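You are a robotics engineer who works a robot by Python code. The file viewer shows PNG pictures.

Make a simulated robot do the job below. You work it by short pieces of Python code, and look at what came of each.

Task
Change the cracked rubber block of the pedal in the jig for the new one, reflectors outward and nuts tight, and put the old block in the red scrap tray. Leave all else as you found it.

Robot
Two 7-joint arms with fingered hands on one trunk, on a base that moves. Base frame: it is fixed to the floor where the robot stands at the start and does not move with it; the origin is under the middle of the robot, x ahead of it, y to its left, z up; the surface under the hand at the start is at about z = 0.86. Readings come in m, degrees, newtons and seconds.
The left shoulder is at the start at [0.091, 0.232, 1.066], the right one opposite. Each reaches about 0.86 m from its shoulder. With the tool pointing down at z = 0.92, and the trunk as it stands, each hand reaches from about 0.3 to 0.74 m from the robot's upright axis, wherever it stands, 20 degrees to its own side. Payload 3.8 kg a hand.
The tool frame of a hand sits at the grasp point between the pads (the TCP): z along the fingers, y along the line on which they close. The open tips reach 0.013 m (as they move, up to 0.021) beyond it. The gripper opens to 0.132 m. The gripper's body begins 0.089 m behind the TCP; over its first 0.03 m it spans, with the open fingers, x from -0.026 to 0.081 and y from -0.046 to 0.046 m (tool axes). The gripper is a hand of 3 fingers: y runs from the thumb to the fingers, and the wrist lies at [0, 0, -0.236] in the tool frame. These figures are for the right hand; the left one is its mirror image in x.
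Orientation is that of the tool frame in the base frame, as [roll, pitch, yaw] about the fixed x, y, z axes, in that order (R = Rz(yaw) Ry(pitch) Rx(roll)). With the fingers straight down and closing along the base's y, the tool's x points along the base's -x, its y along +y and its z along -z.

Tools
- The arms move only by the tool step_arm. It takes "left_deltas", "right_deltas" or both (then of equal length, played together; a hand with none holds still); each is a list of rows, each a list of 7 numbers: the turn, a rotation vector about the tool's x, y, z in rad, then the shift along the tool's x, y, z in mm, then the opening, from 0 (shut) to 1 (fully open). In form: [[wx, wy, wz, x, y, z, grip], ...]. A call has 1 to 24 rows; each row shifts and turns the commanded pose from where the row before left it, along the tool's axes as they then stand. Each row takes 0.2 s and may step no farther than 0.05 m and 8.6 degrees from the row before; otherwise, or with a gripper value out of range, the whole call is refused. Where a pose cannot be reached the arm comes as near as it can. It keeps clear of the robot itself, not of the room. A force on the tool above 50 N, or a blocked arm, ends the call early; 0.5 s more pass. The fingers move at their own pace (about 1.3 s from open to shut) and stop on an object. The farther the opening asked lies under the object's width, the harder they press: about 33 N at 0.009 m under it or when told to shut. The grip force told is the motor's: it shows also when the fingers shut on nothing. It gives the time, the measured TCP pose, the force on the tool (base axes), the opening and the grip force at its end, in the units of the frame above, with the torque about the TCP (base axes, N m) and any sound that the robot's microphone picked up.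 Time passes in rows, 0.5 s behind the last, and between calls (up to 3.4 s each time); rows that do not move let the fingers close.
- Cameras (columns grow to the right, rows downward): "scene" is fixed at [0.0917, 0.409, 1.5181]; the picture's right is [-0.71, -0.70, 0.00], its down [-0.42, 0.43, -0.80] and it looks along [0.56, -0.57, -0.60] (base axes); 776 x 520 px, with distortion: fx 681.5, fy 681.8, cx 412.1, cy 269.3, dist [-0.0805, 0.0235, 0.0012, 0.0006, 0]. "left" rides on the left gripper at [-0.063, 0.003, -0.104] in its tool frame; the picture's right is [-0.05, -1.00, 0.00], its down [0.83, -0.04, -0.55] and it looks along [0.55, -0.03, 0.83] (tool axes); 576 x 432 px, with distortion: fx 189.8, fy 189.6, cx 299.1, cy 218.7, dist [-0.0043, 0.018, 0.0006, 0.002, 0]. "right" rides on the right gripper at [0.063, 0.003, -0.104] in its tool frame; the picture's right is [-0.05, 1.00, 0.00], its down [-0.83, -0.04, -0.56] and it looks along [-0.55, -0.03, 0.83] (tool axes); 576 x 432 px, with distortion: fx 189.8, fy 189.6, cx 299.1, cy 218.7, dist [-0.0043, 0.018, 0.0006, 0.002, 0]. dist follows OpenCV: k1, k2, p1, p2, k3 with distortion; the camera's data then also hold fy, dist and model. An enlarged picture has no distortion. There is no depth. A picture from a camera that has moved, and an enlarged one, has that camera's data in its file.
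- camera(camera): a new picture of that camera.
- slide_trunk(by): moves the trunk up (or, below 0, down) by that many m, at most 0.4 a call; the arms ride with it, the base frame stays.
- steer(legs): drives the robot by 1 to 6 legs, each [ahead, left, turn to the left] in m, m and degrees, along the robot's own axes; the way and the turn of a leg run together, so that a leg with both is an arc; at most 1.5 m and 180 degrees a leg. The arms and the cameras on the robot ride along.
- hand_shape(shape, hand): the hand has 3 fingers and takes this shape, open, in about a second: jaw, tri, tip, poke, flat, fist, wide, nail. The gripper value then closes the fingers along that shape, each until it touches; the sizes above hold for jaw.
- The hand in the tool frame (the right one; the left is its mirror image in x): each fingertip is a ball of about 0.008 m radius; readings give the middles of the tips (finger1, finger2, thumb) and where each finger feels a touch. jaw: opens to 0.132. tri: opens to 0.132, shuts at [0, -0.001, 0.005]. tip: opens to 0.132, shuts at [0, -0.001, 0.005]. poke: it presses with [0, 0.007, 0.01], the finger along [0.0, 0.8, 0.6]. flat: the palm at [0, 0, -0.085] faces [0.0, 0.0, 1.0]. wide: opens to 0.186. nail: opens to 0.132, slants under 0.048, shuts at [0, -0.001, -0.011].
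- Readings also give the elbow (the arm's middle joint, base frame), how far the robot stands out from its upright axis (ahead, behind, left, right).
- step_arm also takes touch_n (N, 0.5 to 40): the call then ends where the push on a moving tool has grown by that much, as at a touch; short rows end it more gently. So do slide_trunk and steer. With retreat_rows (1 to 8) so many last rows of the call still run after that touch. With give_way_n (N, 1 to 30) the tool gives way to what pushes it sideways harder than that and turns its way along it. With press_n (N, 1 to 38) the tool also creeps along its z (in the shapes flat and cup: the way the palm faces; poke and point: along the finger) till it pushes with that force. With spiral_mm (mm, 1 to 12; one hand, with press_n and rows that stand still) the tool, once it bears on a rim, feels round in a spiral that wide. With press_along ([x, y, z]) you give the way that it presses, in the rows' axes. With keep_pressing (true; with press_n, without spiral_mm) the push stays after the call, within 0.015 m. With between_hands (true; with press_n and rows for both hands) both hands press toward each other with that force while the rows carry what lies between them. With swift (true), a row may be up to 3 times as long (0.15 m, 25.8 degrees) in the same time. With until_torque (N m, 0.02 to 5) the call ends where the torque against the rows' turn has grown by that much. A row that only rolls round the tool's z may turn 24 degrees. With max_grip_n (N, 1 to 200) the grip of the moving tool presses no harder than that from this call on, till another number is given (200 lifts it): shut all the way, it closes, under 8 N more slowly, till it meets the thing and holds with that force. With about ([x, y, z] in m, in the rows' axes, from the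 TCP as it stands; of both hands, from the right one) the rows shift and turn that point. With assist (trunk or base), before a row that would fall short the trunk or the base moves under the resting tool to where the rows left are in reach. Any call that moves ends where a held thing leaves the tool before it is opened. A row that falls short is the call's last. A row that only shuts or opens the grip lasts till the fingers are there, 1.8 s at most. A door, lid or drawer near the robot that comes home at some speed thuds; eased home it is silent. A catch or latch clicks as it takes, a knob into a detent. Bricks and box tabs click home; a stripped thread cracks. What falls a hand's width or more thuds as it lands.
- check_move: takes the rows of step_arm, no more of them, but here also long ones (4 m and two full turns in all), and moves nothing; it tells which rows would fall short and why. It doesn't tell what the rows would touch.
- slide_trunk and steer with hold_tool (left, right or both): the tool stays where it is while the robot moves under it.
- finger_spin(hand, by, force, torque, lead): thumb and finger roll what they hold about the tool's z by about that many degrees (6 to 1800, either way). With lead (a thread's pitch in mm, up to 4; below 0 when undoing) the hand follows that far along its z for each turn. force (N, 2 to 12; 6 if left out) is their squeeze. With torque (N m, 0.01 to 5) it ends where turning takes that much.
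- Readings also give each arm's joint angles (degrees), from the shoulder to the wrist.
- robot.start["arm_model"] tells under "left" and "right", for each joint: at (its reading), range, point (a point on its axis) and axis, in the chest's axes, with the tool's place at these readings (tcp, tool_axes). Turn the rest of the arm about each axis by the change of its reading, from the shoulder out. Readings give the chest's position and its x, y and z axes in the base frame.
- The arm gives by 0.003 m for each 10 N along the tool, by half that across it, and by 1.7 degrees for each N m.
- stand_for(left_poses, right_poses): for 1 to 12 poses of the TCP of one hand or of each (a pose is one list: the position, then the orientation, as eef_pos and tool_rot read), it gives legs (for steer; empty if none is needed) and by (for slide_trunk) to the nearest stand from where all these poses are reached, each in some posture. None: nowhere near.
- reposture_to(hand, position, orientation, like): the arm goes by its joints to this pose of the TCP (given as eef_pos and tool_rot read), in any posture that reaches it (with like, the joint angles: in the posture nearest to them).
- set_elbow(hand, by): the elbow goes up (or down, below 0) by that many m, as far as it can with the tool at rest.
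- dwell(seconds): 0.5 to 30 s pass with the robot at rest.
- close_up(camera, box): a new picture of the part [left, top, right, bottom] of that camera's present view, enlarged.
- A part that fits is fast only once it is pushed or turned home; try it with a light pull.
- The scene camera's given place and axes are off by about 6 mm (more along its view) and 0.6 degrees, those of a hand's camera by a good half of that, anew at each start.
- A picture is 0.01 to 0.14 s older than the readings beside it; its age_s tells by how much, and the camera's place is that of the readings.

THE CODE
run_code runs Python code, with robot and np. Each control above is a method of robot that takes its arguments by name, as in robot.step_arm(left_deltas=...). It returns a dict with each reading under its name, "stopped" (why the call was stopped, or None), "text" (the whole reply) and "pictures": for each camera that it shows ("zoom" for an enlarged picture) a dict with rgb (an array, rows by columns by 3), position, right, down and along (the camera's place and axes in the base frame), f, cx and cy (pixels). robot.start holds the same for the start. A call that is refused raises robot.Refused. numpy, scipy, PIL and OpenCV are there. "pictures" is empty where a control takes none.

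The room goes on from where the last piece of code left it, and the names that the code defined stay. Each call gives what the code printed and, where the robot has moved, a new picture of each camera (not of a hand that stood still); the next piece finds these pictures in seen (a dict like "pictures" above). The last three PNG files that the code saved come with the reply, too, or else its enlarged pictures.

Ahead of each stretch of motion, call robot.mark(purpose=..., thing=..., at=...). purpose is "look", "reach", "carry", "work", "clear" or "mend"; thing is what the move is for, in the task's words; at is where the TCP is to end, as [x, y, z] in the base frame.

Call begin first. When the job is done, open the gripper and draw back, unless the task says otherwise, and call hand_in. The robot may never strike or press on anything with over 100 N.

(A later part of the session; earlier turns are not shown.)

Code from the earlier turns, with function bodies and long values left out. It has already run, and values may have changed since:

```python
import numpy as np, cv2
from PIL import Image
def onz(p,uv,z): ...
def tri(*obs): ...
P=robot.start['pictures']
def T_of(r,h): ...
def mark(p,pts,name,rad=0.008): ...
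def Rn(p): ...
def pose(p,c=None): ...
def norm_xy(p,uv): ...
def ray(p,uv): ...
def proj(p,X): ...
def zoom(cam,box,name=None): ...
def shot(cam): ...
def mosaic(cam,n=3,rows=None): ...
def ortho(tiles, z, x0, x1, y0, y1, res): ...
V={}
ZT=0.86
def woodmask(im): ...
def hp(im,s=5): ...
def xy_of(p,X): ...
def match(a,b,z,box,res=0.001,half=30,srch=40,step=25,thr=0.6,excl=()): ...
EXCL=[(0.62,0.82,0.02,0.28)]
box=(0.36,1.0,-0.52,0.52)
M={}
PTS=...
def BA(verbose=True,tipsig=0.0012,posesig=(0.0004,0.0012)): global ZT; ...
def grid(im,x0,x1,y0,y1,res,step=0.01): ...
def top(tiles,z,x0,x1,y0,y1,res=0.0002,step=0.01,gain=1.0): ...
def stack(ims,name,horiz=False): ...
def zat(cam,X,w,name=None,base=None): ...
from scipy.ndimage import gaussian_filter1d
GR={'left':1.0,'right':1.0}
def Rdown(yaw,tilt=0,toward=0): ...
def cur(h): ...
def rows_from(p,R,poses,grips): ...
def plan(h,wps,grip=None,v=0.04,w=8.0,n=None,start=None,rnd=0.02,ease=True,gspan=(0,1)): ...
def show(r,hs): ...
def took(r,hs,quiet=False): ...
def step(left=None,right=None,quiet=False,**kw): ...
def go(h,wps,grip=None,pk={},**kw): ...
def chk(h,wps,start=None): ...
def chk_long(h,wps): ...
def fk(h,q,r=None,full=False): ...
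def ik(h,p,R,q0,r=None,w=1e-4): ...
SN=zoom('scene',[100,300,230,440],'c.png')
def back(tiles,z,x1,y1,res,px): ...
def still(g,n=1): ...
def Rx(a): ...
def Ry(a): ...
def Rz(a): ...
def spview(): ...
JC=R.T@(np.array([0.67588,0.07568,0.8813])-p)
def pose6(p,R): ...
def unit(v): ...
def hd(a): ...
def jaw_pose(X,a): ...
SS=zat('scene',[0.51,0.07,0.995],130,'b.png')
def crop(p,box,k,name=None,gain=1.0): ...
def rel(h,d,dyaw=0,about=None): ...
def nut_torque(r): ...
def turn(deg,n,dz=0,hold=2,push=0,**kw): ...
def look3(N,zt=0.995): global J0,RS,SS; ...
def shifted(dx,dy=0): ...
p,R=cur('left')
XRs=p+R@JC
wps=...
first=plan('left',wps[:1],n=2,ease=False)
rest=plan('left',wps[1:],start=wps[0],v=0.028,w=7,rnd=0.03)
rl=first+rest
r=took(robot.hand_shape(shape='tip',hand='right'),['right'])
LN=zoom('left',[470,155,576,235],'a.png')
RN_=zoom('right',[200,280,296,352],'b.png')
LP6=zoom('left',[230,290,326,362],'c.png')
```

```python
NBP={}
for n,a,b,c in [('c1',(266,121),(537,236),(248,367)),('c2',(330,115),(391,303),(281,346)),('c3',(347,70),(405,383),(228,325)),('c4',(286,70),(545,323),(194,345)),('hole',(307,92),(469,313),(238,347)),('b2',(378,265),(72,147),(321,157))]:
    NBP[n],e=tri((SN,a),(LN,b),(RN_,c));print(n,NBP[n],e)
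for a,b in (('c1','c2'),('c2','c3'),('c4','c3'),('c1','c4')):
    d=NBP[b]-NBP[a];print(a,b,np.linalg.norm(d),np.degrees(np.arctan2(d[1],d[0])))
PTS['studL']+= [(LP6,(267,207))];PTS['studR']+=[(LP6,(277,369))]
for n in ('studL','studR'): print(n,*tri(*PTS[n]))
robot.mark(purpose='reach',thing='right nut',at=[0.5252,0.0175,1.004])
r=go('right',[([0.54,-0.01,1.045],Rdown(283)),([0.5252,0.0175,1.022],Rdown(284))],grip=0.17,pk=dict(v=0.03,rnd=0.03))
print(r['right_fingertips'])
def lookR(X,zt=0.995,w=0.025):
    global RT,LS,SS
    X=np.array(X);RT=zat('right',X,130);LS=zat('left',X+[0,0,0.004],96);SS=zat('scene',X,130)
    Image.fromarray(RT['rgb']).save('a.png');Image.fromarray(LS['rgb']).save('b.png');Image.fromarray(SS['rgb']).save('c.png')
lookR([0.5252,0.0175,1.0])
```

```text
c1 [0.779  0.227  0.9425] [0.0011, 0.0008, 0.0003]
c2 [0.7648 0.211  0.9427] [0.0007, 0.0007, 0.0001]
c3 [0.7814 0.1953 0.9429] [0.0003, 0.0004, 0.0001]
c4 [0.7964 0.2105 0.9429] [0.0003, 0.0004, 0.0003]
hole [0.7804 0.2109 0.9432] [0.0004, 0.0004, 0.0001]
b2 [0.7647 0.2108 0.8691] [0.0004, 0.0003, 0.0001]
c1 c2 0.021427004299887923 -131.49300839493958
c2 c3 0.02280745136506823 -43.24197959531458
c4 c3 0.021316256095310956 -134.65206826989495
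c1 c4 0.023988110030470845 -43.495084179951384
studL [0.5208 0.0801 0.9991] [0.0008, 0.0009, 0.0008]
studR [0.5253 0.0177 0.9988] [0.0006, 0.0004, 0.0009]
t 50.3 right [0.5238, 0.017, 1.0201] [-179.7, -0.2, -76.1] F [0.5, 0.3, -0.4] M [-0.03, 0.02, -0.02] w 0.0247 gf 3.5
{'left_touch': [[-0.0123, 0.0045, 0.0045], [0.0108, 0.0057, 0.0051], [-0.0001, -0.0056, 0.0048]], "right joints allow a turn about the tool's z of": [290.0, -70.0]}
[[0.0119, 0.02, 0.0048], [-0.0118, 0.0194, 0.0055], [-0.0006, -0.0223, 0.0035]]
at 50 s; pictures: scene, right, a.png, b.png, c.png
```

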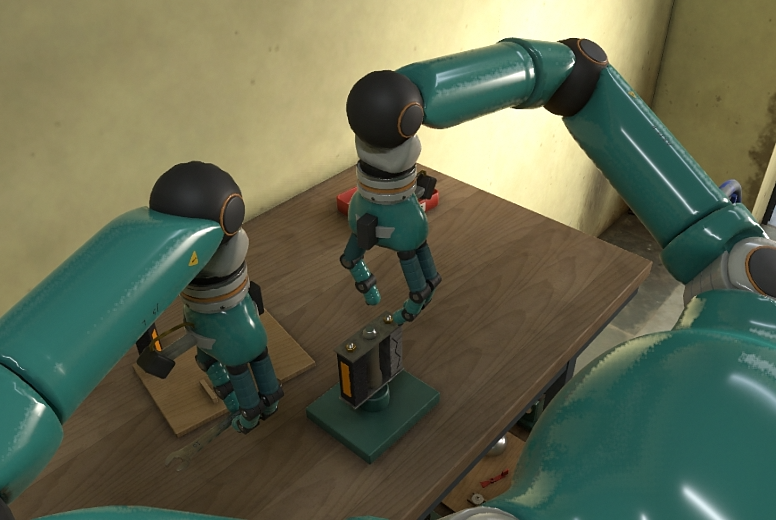

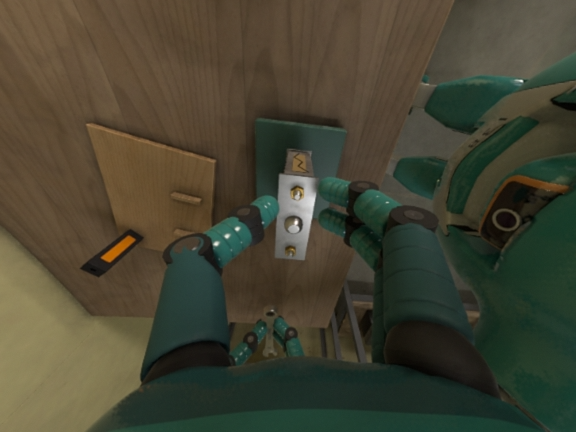

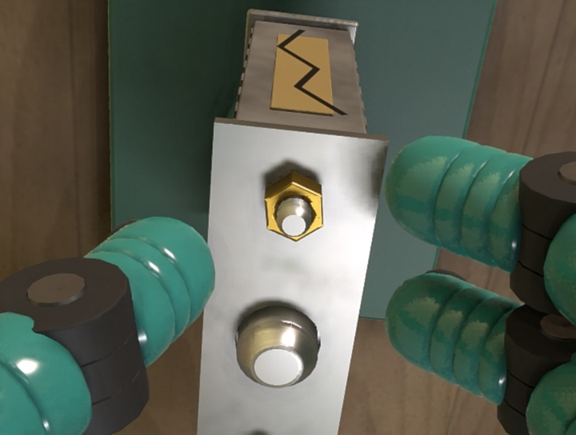

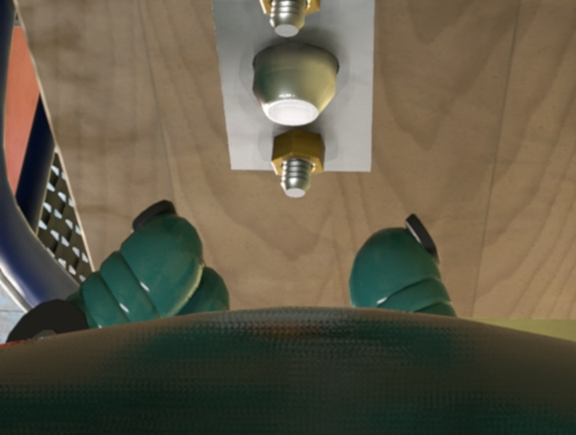

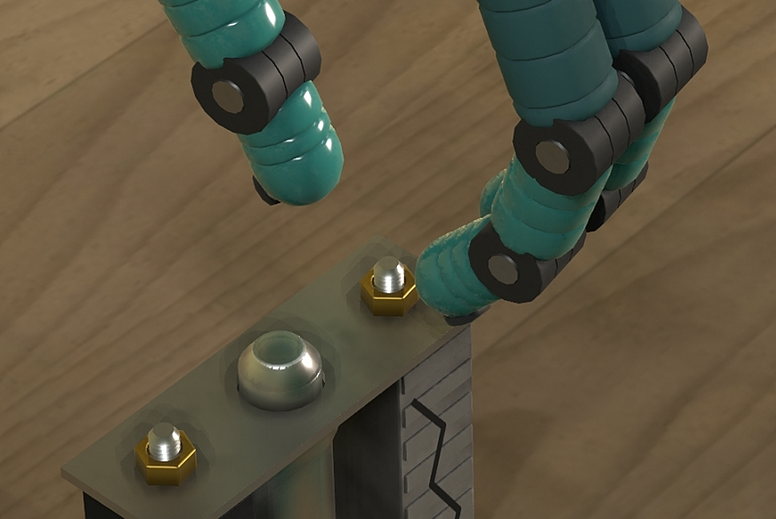

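```python
r=go('right',[rel('right',[0.0005,0.0005,-0.006])],grip=0.09,pk=dict(n=2,ease=False))
print(r['right_fingertips'])
lookR([0.5252,0.0175,1.0])
```

```text
t 51.2 right [0.525, 0.0177, 1.0152] [-179.7, -0.1, -76.1] F [-1.2, 1.0, 0.9] M [-0.01, 0.01, -0.03] w 0.013 gf 7.4
{'left_touch': [[-0.0126, 0.0049, 0.0054], [0.0111, 0.0055, 0.0048], [0.0003, -0.0054, 0.0047]], "right joints allow a turn about the tool's z of": [290.0, -70.0]}
[[0.0117, 0.0111, 0.0045], [-0.012, 0.0107, 0.0041], [-0.0002, -0.0127, 0.0022]]
at 51 s; pictures: scene, right, a.png, b.png, c.png
```

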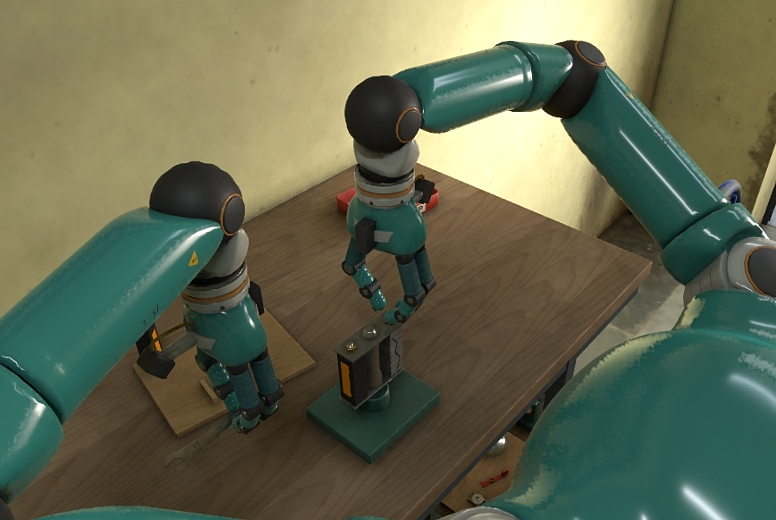

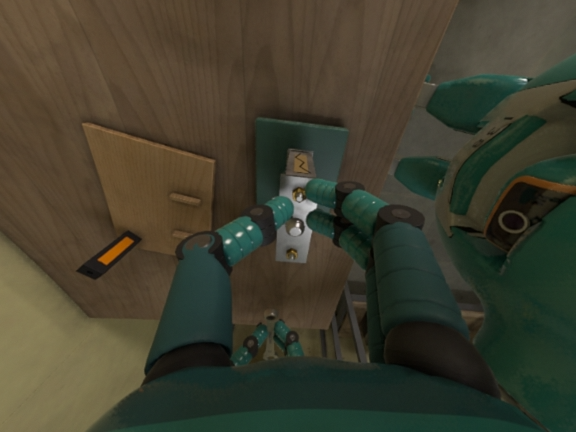

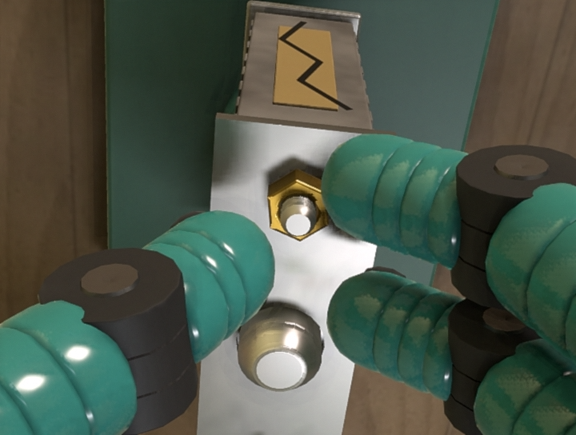

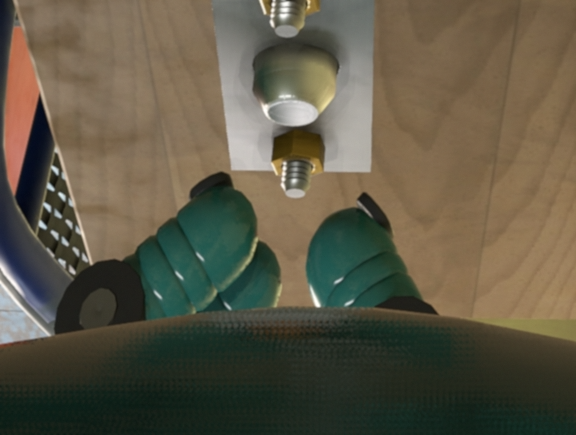

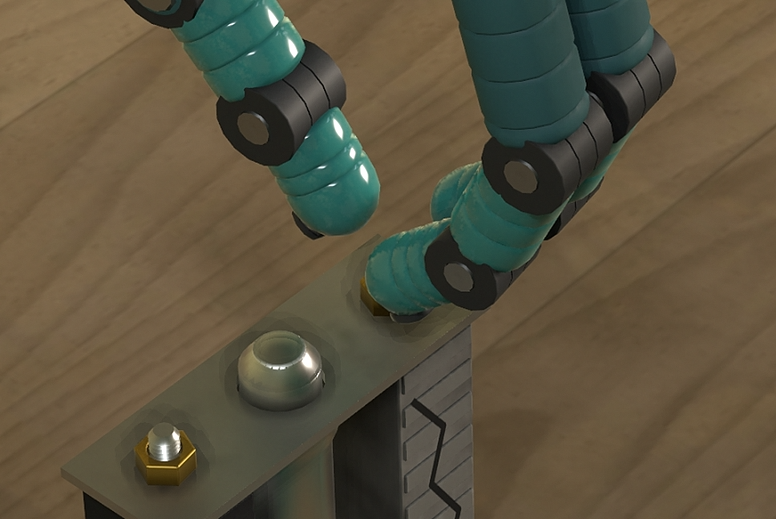

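```python
r=took(robot.hand_shape(shape='nail',hand='right'),['right']);GR['right']=1.0;print(r['right_fingertips'])
r=step(right=still(0.16,1));print(r['right_fingertips'])
lookR([0.5252,0.0175,1.008])
```

```text
t 52.1 right [0.5251, 0.0176, 1.0154] [-179.7, -0.1, -76.1] F [-1.5, -0.3, 0.4] M [-0.01, -0.03, -0.02] w 0.1251 gf 0.0
{'left_touch': [[-0.0119, 0.0053, 0.0049], [0.011, 0.005, 0.004], [-0.0001, -0.0064, 0.0048]]}
[[0.0124, 0.0734, 0.0064], [-0.0118, 0.0729, 0.0066], [0.0, -0.0734, 0.0055]]
t 55.1 right [0.5251, 0.0176, 1.0153] [-179.7, -0.1, -76.1] F [0.4, 0.6, -0.3] M [-0.01, 0.03, -0.02] w 0.0209 gf 0.0
{'left_mean force': [0.08, 0.0, -0.44], 'left_touch': [[-0.0123, 0.005, 0.0053], [0.0111, 0.0049, 0.0053], [-0.0002, -0.0061, 0.0047]], 'right_mean force': [-0.01, 0.0, -0.12], "right joints allow a turn about the tool's z of": [290.0, -70.0]}
[[0.0119, 0.0182, -0.011], [-0.0123, 0.0178, -0.0118], [0.0002, -0.0195, -0.0119]]
at 55 s; pictures: scene, right, a.png, b.png, c.png
```

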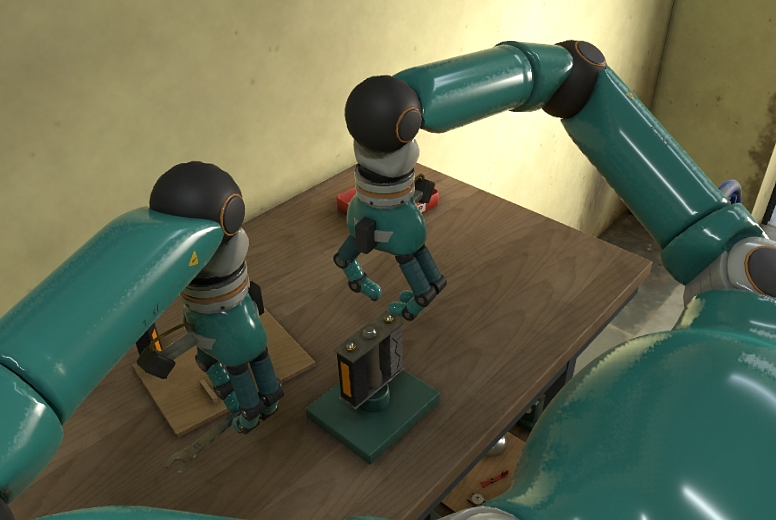

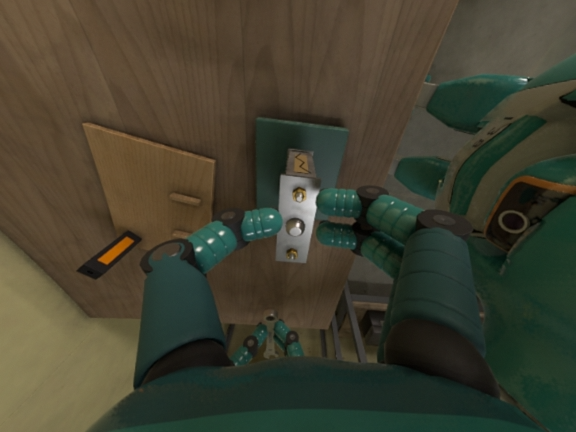

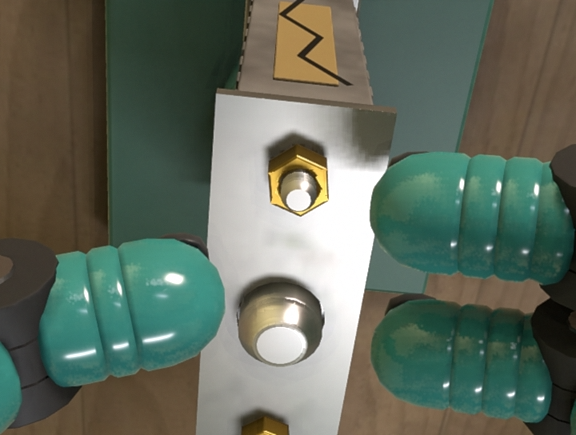

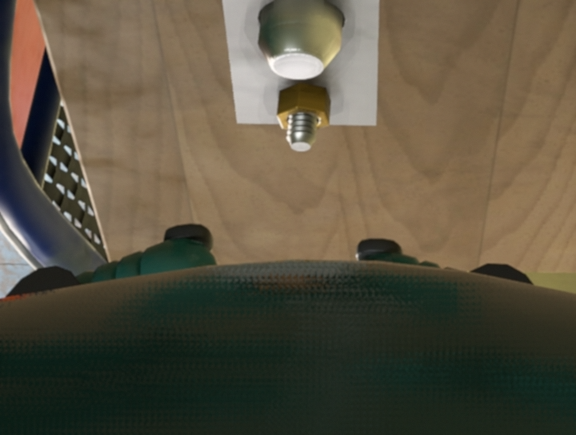

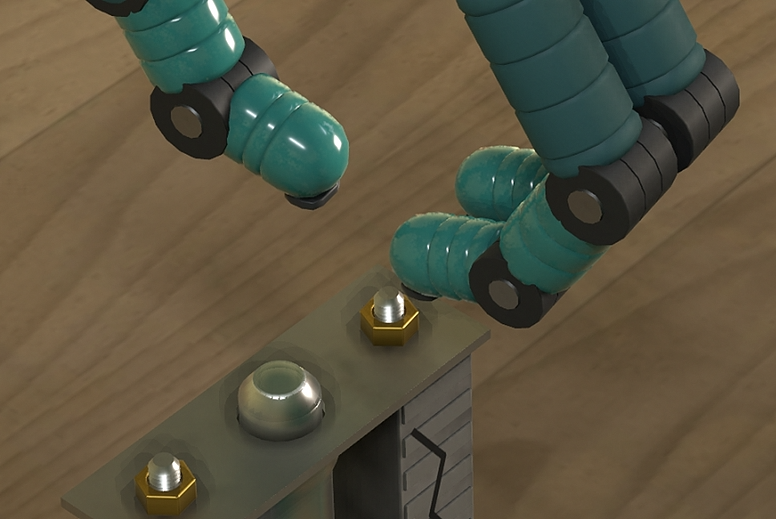

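```python
print(tri((RT,(299,199)),(LS,(302,147)),(SS,(389,300))), onz(RT,(299,199),0.9995))
SR=np.array([0.5250,0.0176]);SL=SR+[-0.00456,0.06203]
r=took(robot.hand_shape(shape='tip',hand='right'),['right']);GR['right']=1.0;print(r['right_fingertips'])
TH=np.array([0.0002,-0.0751,0.0041]);RY=Rdown(274)
def thumb_at(X): return (np.array(X)-RY@TH,RY)
tgt=thumb_at(np.r_[SR+0.0145*hd(-86)[:2],0.990+0.008+0.004])
robot.mark(purpose='reach',thing='right nut',at=[float(v) for v in tgt[0]])
r=go('right',[(tgt[0]+[0.012,0,0.009],RY),tgt],pk=dict(v=0.022,rnd=0.01))
lookR([0.5252,0.0175,0.998])
```

```text
(array([0.5244, 0.0185, 0.9994]), [0.0011, 0.0018, 0.0008]) [0.5233 0.0186 0.9995]
t 56.0 right [0.5251, 0.0176, 1.0153] [-179.7, -0.1, -76.1] F [0.1, -0.6, 0.2] M [-0.01, -0.02, -0.01] w 0.1309 gf 0.0
{'left_touch': [[-0.0127, 0.0045, 0.0045], [0.0104, 0.0052, 0.0051], [-0.0002, -0.0064, 0.0048]]}
[[0.012, 0.0735, 0.0058], [-0.0122, 0.0734, 0.0057], [-0.0005, -0.0734, 0.0058]]
t 57.5 right [0.4521, -0.0026, 1.0076] [179.8, -0.2, -85.9] F [0.1, -0.2, -0.4] M [0.03, -0.01, -0.02] w 0.1309 gf 0.1
{'left_touch': [[-0.0124, 0.0051, 0.0051], [0.0119, 0.0045, 0.0053], [0.0003, -0.0058, 0.0043]], "right joints allow a turn about the tool's z of": [260.0, -100.0]}
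at 57 s; pictures: scene, right, a.png, b.png, c.png
```

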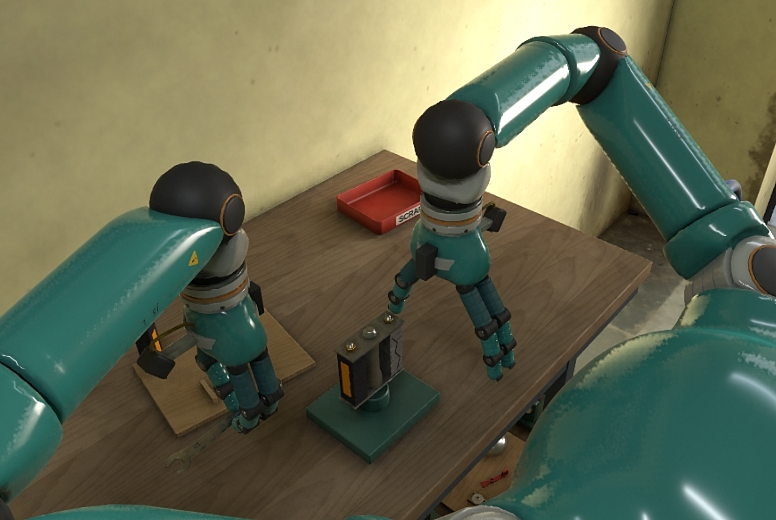

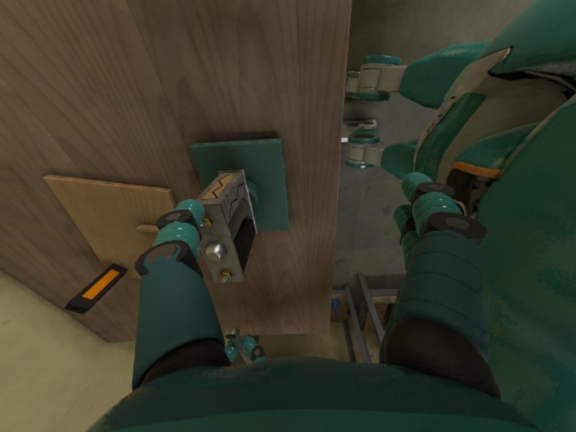

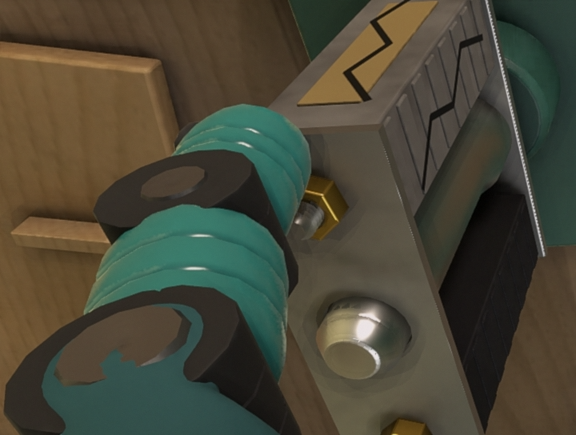

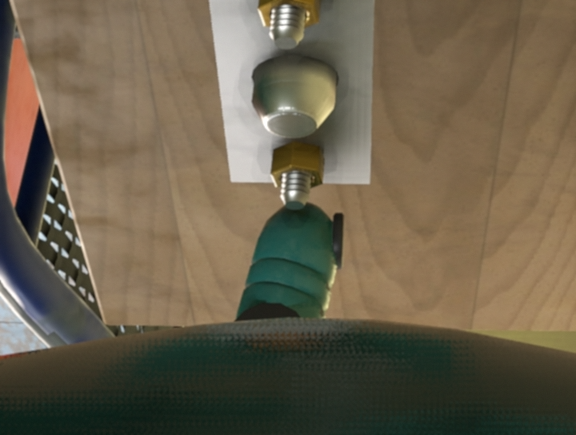

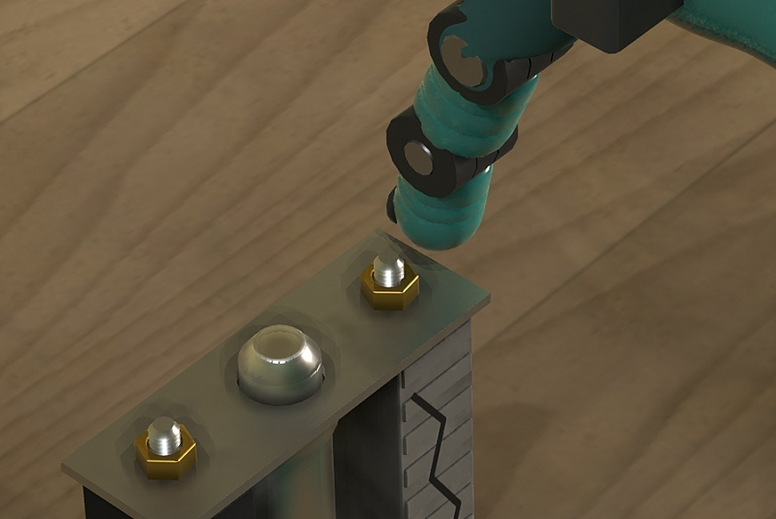

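```python
st,e=tri((LS,(296,203)),(SS,(389,262)));b,e2=tri((LS,(294,244)),(SS,(439,207)));print(st,e,b,e2,b-st)
p,R=cur('right');print('by reading',p+R@np.array(r['right_fingertips'][2]), 'stud by right cam',onz(RT,(307,219),0.9995),onz(RT,(350,358),1.0))
crop(LS,(210,120,380,320),5,'a.png',1.5);crop(SS,(340,150,510,330),5,'b.png',1.5)
```

```text
[0.5257 0.0171 0.9982] [0.0007, 0.0007] [0.5269 0.0019 1.0008] [0.0005, 0.0005] [ 0.0012 -0.0152  0.0026]
by reading [0.5263 0.0024 1.0032] stud by right cam [0.5209 0.0167 0.9995] [0.521  0.0478 1.    ]
at 57 s; pictures: a.png, b.png
```

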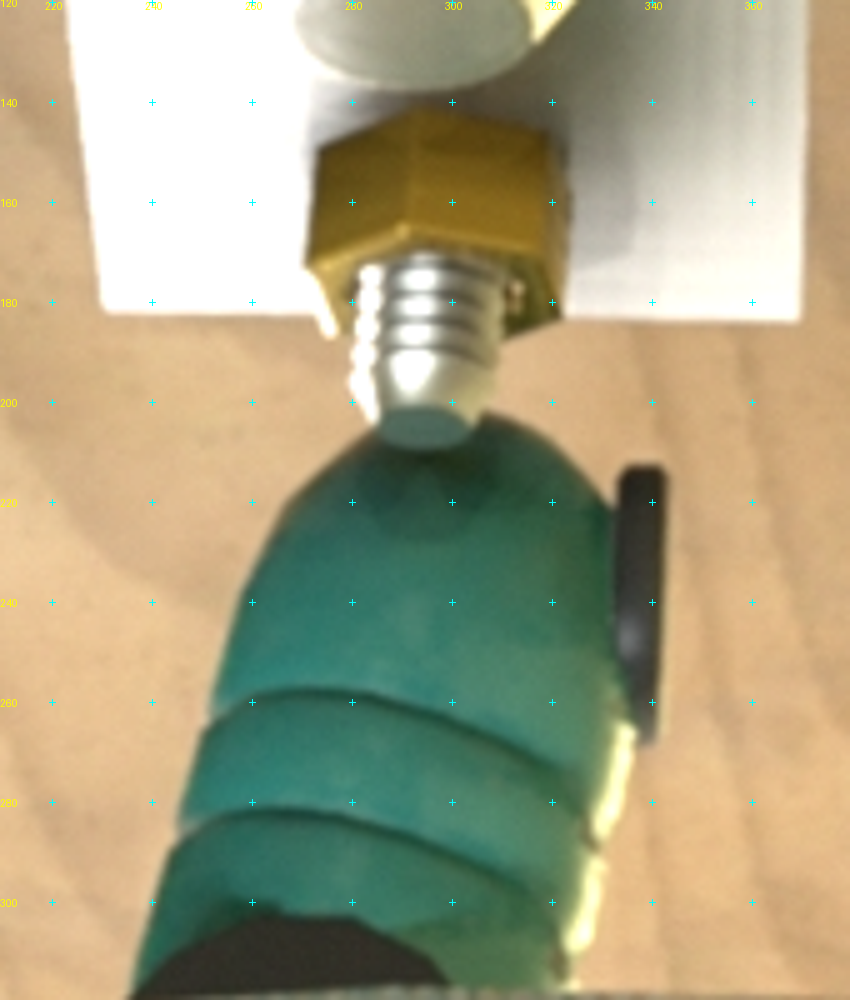

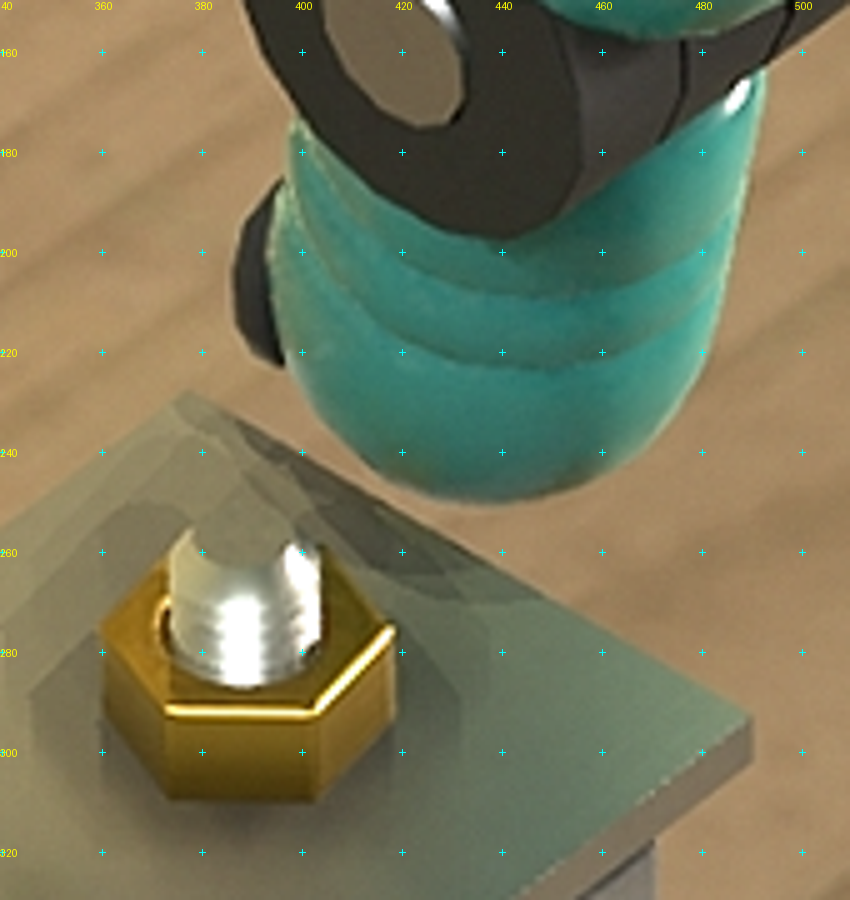

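```python
st,e=tri((LS,(295,205)),(SS,(388,256)));b,e2=tri((LS,(293,245)),(SS,(439,206)));print(st,e,b,e2,b-st)
OFF=(b-st)[:2]   # ball relative to the stud, tracked by the commands from here on
new=0.0145*hd(-45)[:2]
r=go('right',[rel('right',np.r_[new-OFF,-0.002]),rel('right',np.r_[new-OFF,-0.008])],pk=dict(n=9,ease=False,rnd=0),touch_n=2)
OFF=new
p,R=cur('right');print('thumb',p+R@np.array(r['right_fingertips'][2]))
lookR([0.5252,0.0175,0.998])
```

```text
[0.5258 0.017  0.999 ] [0.0002, 0.0002] [0.5268 0.002  1.0011] [0.0006, 0.0006] [ 0.001  -0.015   0.0021]
STOPPED stopped in row 9 (right hand): the force on the tool changed by as much as was asked; the commanded pose now lies on the row's line, as far along as the tool got
t 59.9 right [0.4615, 0.0026, 1.0023] [179.9, -0.2, -85.8] F [-0.3, -0.6, 1.2] M [0.01, -0.14, -0.01] w 0.1314 gf 0.1
{'left_touch': [[-0.0122, 0.0056, 0.0053], [0.011, 0.005, 0.005], [0.0005, -0.006, 0.0052]], 'right_touch': [None, None, [0.0002, -0.0761, 0.012]], "right joints allow a turn about the tool's z of": [270.0, -100.0], 'stopped in row 9 (right hand)': "the force on the tool changed by as much as was asked; the commanded pose now lies on the row's line, as far along as the tool got"}
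thumb [0.5373 0.0086 0.9986]
at 60 s; pictures: scene, right, a.png, b.png, c.png
```

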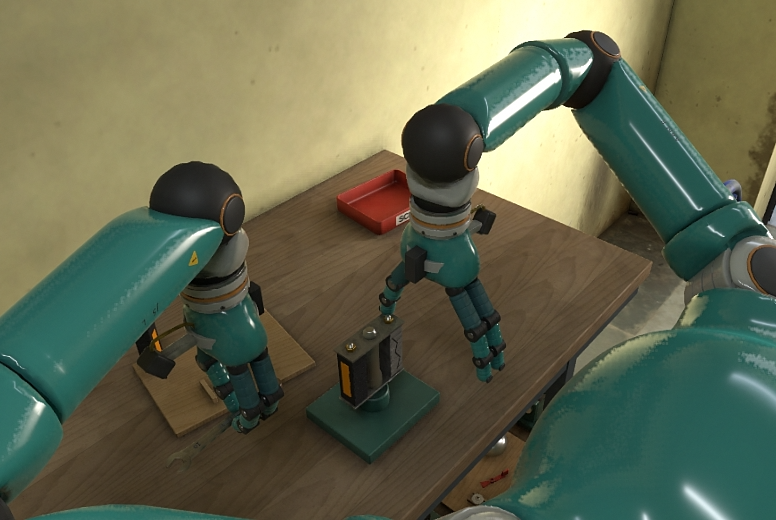

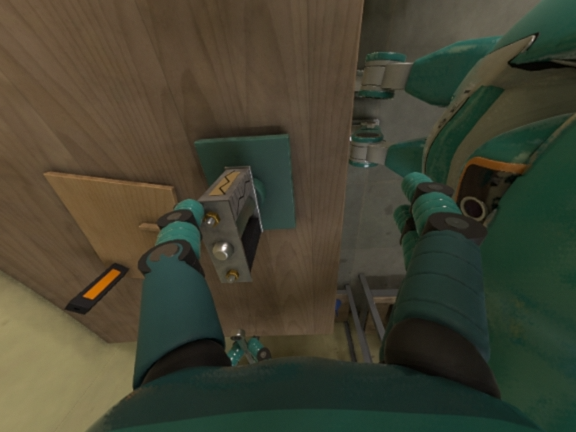

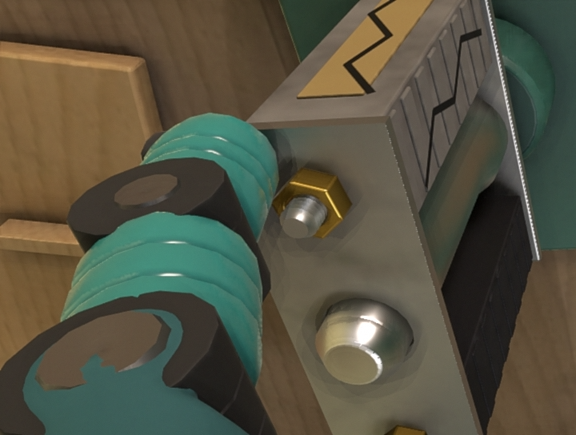

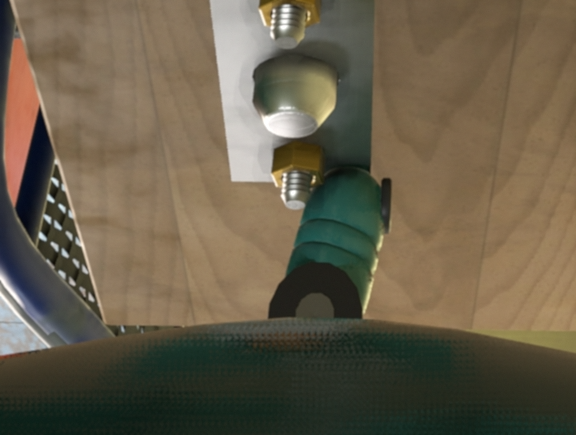

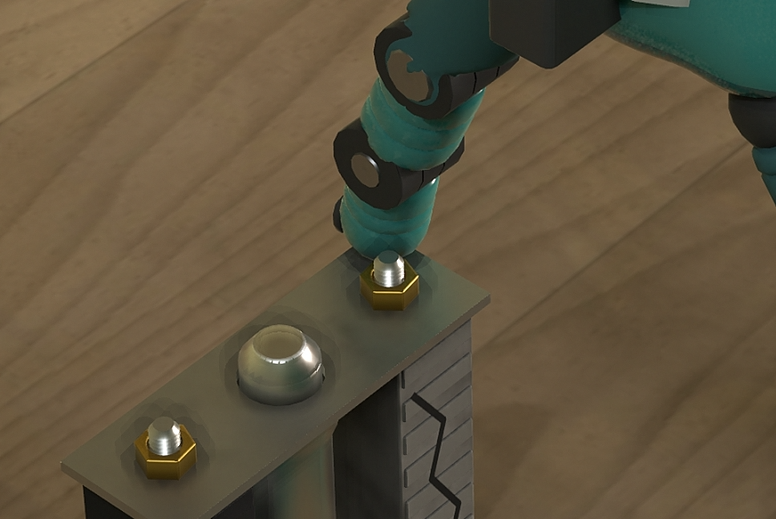

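```python
def orbit_curve(rb=7.2,d0=1.1,d1=0.6,rn=5.2,e=4.0,nail=(9.8,3.5)):
    pts=[]
    for ph in np.arange(0,360,2.0):
        n=hd(ph)[:2];E=hd(e)[:2];F=hd(e+90)[:2]
        c=[-rb*n,nail[0]*E+nail[1]*F,nail[0]*E-nail[1]*F];s=max(c,key=lambda v:v@-n)
        pts.append((rn-d0-d1*np.cos(np.radians(ph-e))**2)*n-s)
    pts=np.array(pts);a=np.degrees(np.arctan2(pts[:,1],pts[:,0]))%360;k=np.argsort(a);pts=pts[k]
    dense=np.vstack([np.linspace(pts[i],pts[(i+1)%len(pts)],8,endpoint=False) for i in range(len(pts))])
    a=np.degrees(np.arctan2(dense[:,1],dense[:,0]))%360;rad=np.linalg.norm(dense,axis=1)
    g=np.arange(360);rr=gaussian_filter1d(np.interp(g,a,rad,period=360),6,mode='wrap')
    return lambda ph: np.interp(ph%360,g,rr,period=360)*1e-3
f_=orbit_curve();print([(a,round(f_(a)*1e3,1)) for a in range(4,364,30)])
def orbit(a0,a1,n,f,dz=0.0,dz0=0.0,gain=1.03,hold=0,end=None,**kw):
    global OFF
    p,R=cur('right');poses=[]
    for i in range(1,n+1):
        a=a0+(a1-a0)*i/n;o=f(a)*gain*hd(a)[:2];poses.append((p+np.r_[o-OFF,dz0+dz*i/n],R))
    if end is not None:
        o=end*hd(a)[:2];poses.append((p+np.r_[o-OFF,dz0+dz],R))
    rows=rows_from(p,R,poses,[GR['right']]*len(poses))+still(GR['right'],hold)
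    r=step(right=rows,quiet=True,**kw);OFF=o
    p,R=cur('right');print(r['stopped'],'a',a1%360,'thumb',p+R@np.array(r['right_fingertips'][2]),'F',r.get('right_mean force',r['right_ft_force']),r.get('right_touch'),r['right_fingertips'][2],{k:v for k,v in r.items() if 'sound' in k or 'heard' in k})
    return r
def nutlook(N,z=0.998,name='a.png'):
    global LS,SS
    X=np.r_[N[:2],z];LS=zat('left',X,96);SS=zat('scene',X,130)
    u,v=proj(LS,X).astype(int);a=crop(LS,(u-70,v-70,u+70,v+70),4,None,1.2)
    u,v=proj(SS,X).astype(int);b=crop(SS,(u-70,v-70,u+70,v+70),4,None,1.4)
    im=Image.new('RGB',(1120,560));im.paste(a,(0,0));im.paste(b,(560,0))
    if name: im.save(name)
    return im
robot.mark(purpose='work',thing='run the right nut up its stud',at=[float(v) for v in cur('right')[0]])
r=orbit(-45,50,5,f_,dz0=0.0007,hold=0)
nutlook(SR)
```

```text
[(4, np.float64(10.7)), (34, np.float64(10.9)), (64, np.float64(11.1)), (94, np.float64(11.3)), (124, np.float64(11.3)), (154, np.float64(13.5)), (184, np.float64(13.4)), (214, np.float64(13.5)), (244, np.float64(11.3)), (274, np.float64(11.3)), (304, np.float64(11.1)), (334, np.float64(10.9))]
None a 50 thumb [0.5331 0.0289 0.9991] F [1.6, 1.8, -0.2] [None, None, [0.006, -0.0711, 0.0082]] [-0.0005, -0.0754, 0.0035] {}
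at 61 s; pictures: scene, right, a.png
```

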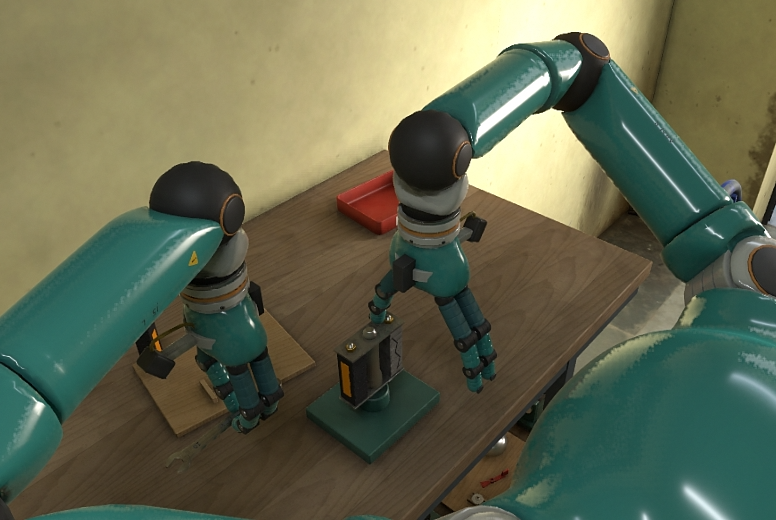

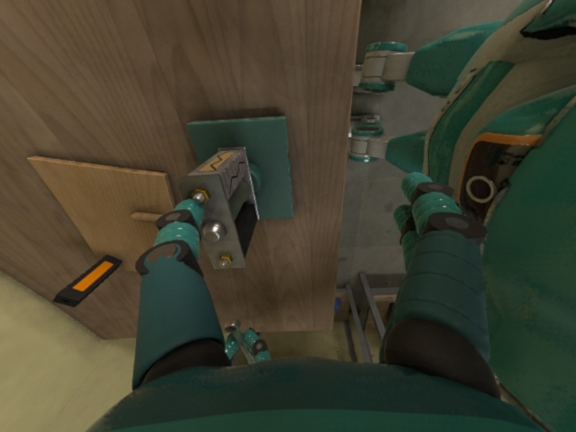

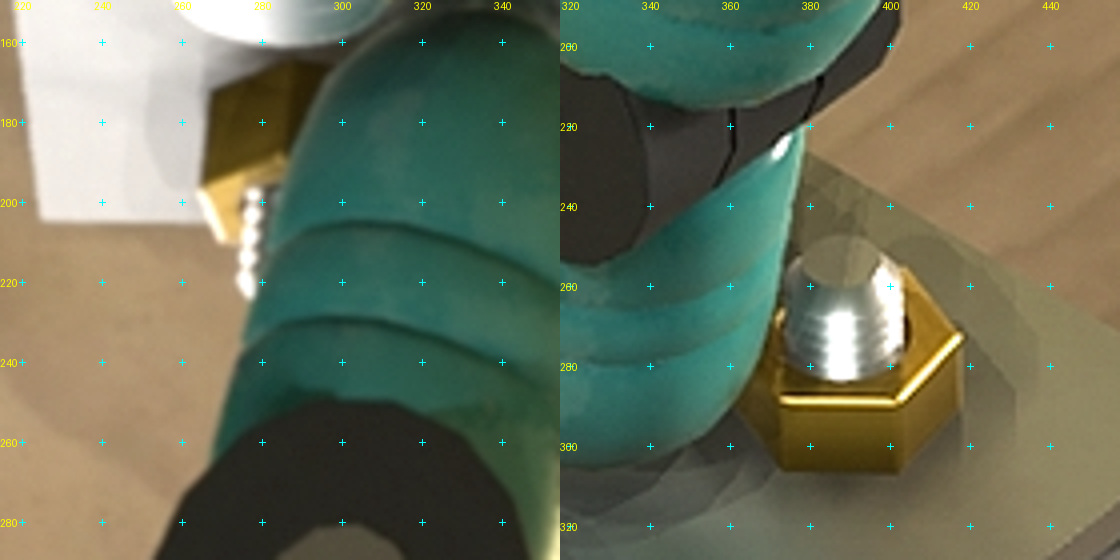

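```python
def nutscene(N,name=None):
    X=np.r_[N[:2],0.997];z=zat('scene',X,130,base=P['scene']);u,v=proj(z,X).astype(int);return crop(z,(u-60,v-60,u+60,v+60),4,name,1.4)
def nutright(N,name=None):
    X=np.r_[N[:2],0.996];z=zat('right',X,96);u,v=proj(z,X).astype(int);return crop(z,(u-80,v-80,u+80,v+80),3,name,1.6)
f_=orbit_curve(d0=2.6,d1=0.8)
i0=nutright(SR)
r=orbit(50,75,2,f_,dz0=-0.0005,hold=2);i1=nutright(SR)
r=orbit(75,100,2,f_,hold=2);i2=nutright(SR)
stack([i0,i1,i2],'a.png',True)
```

```text
None a 75 thumb [0.5286 0.0292 0.9979] F [0.89, 1.15, 1.1] [None, None, [0.0048, -0.073, 0.0086]] [0.0003, -0.0748, 0.0054] {}
None a 100 thumb [0.5212 0.0291 0.9999] F [1.21, 1.55, 1.57] [None, None, [0.0048, -0.075, 0.0096]] [-0.0002, -0.0739, 0.0041] {}
at 63 s; pictures: scene, right, a.png
```

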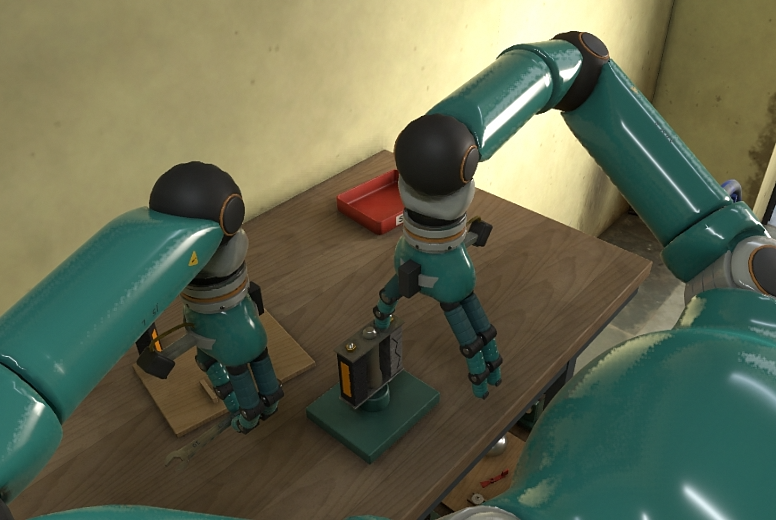

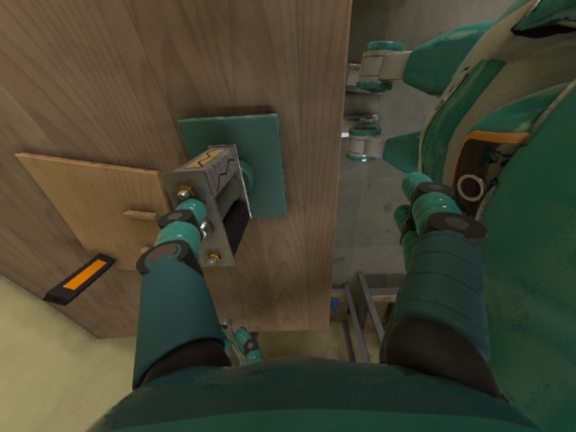

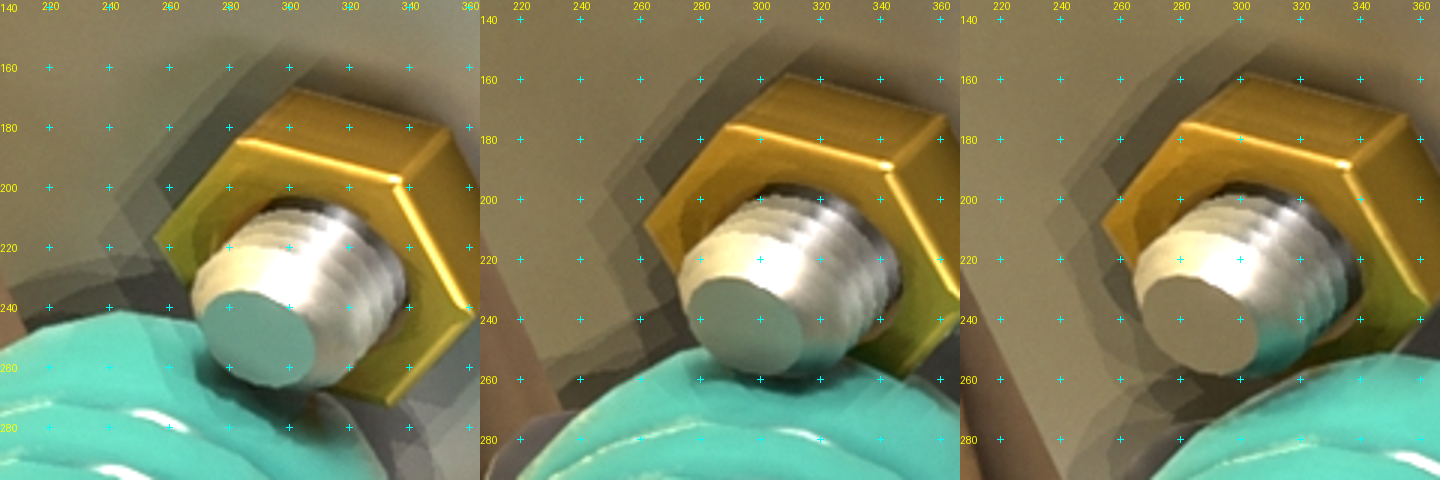

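```python
p0,_=cur('right')
d=-0.002*hd(100)
r=go('right',[rel('right',d)],pk=dict(n=2,ease=False));OFF=OFF+d[:2]
print(r['right_fingertips'],OFF)
i3=nutright(SR,'a.png')
```

```text
t 64.0 right [0.4481, 0.0242, 1.0035] [179.9, -0.1, -85.3] F [-0.2, 3.5, 1.8] M [0.06, -0.17, 0.34] w 0.1296 gf 0.1
{'left_touch': [[-0.0113, 0.0056, 0.0046], [0.0126, 0.0054, 0.0051], [-0.0005, -0.0064, 0.0056]], 'right_touch': [None, None, [0.0055, -0.0756, 0.0082]], "right joints allow a turn about the tool's z of": [260.0, -100.0]}
[[0.012, 0.0747, 0.0051], [-0.0118, 0.0736, 0.0044], [-0.0002, -0.0739, 0.0041]] [-0.0014  0.008 ]
at 64 s; pictures: scene, a.png
```

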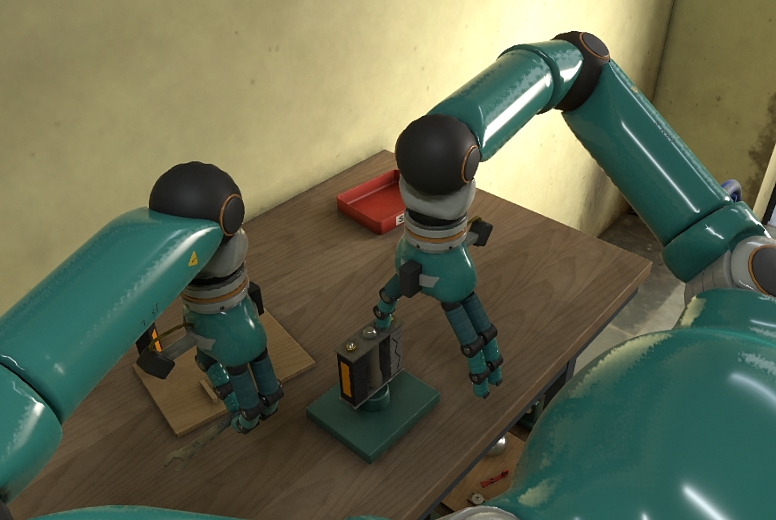

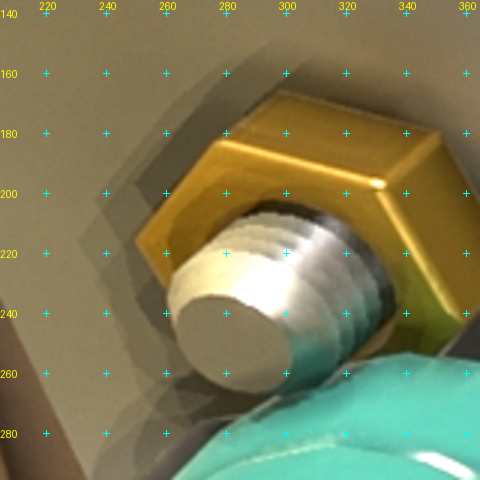

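```python
f_=orbit_curve(d0=6.2,d1=0.0)
r=orbit(100,125,2,f_,hold=2,dz0=-0.0005);print(r['right_moment']);i1=nutright(SR)
r=orbit(125,150,2,f_,hold=2);print(r['right_moment']);i2=nutright(SR)
stack([i3,i1,i2],'a.png',True)
```

```text
None a 125 thumb [0.521  0.0296 0.9984] F [-0.76, 5.79, 2.78] [None, None, [0.0063, -0.0753, 0.0077]] [-0.0003, -0.0751, 0.0043] {}
[0.05, -0.17, 0.45]
None a 150 thumb [0.5191 0.0287 0.998 ] F [0.13, 5.9, 1.57] [None, None, [0.005, -0.081, 0.0089]] [-0.0003, -0.0751, 0.0043] {}
[0.07, -0.18, 0.51]
at 66 s; pictures: scene, right, a.png
```

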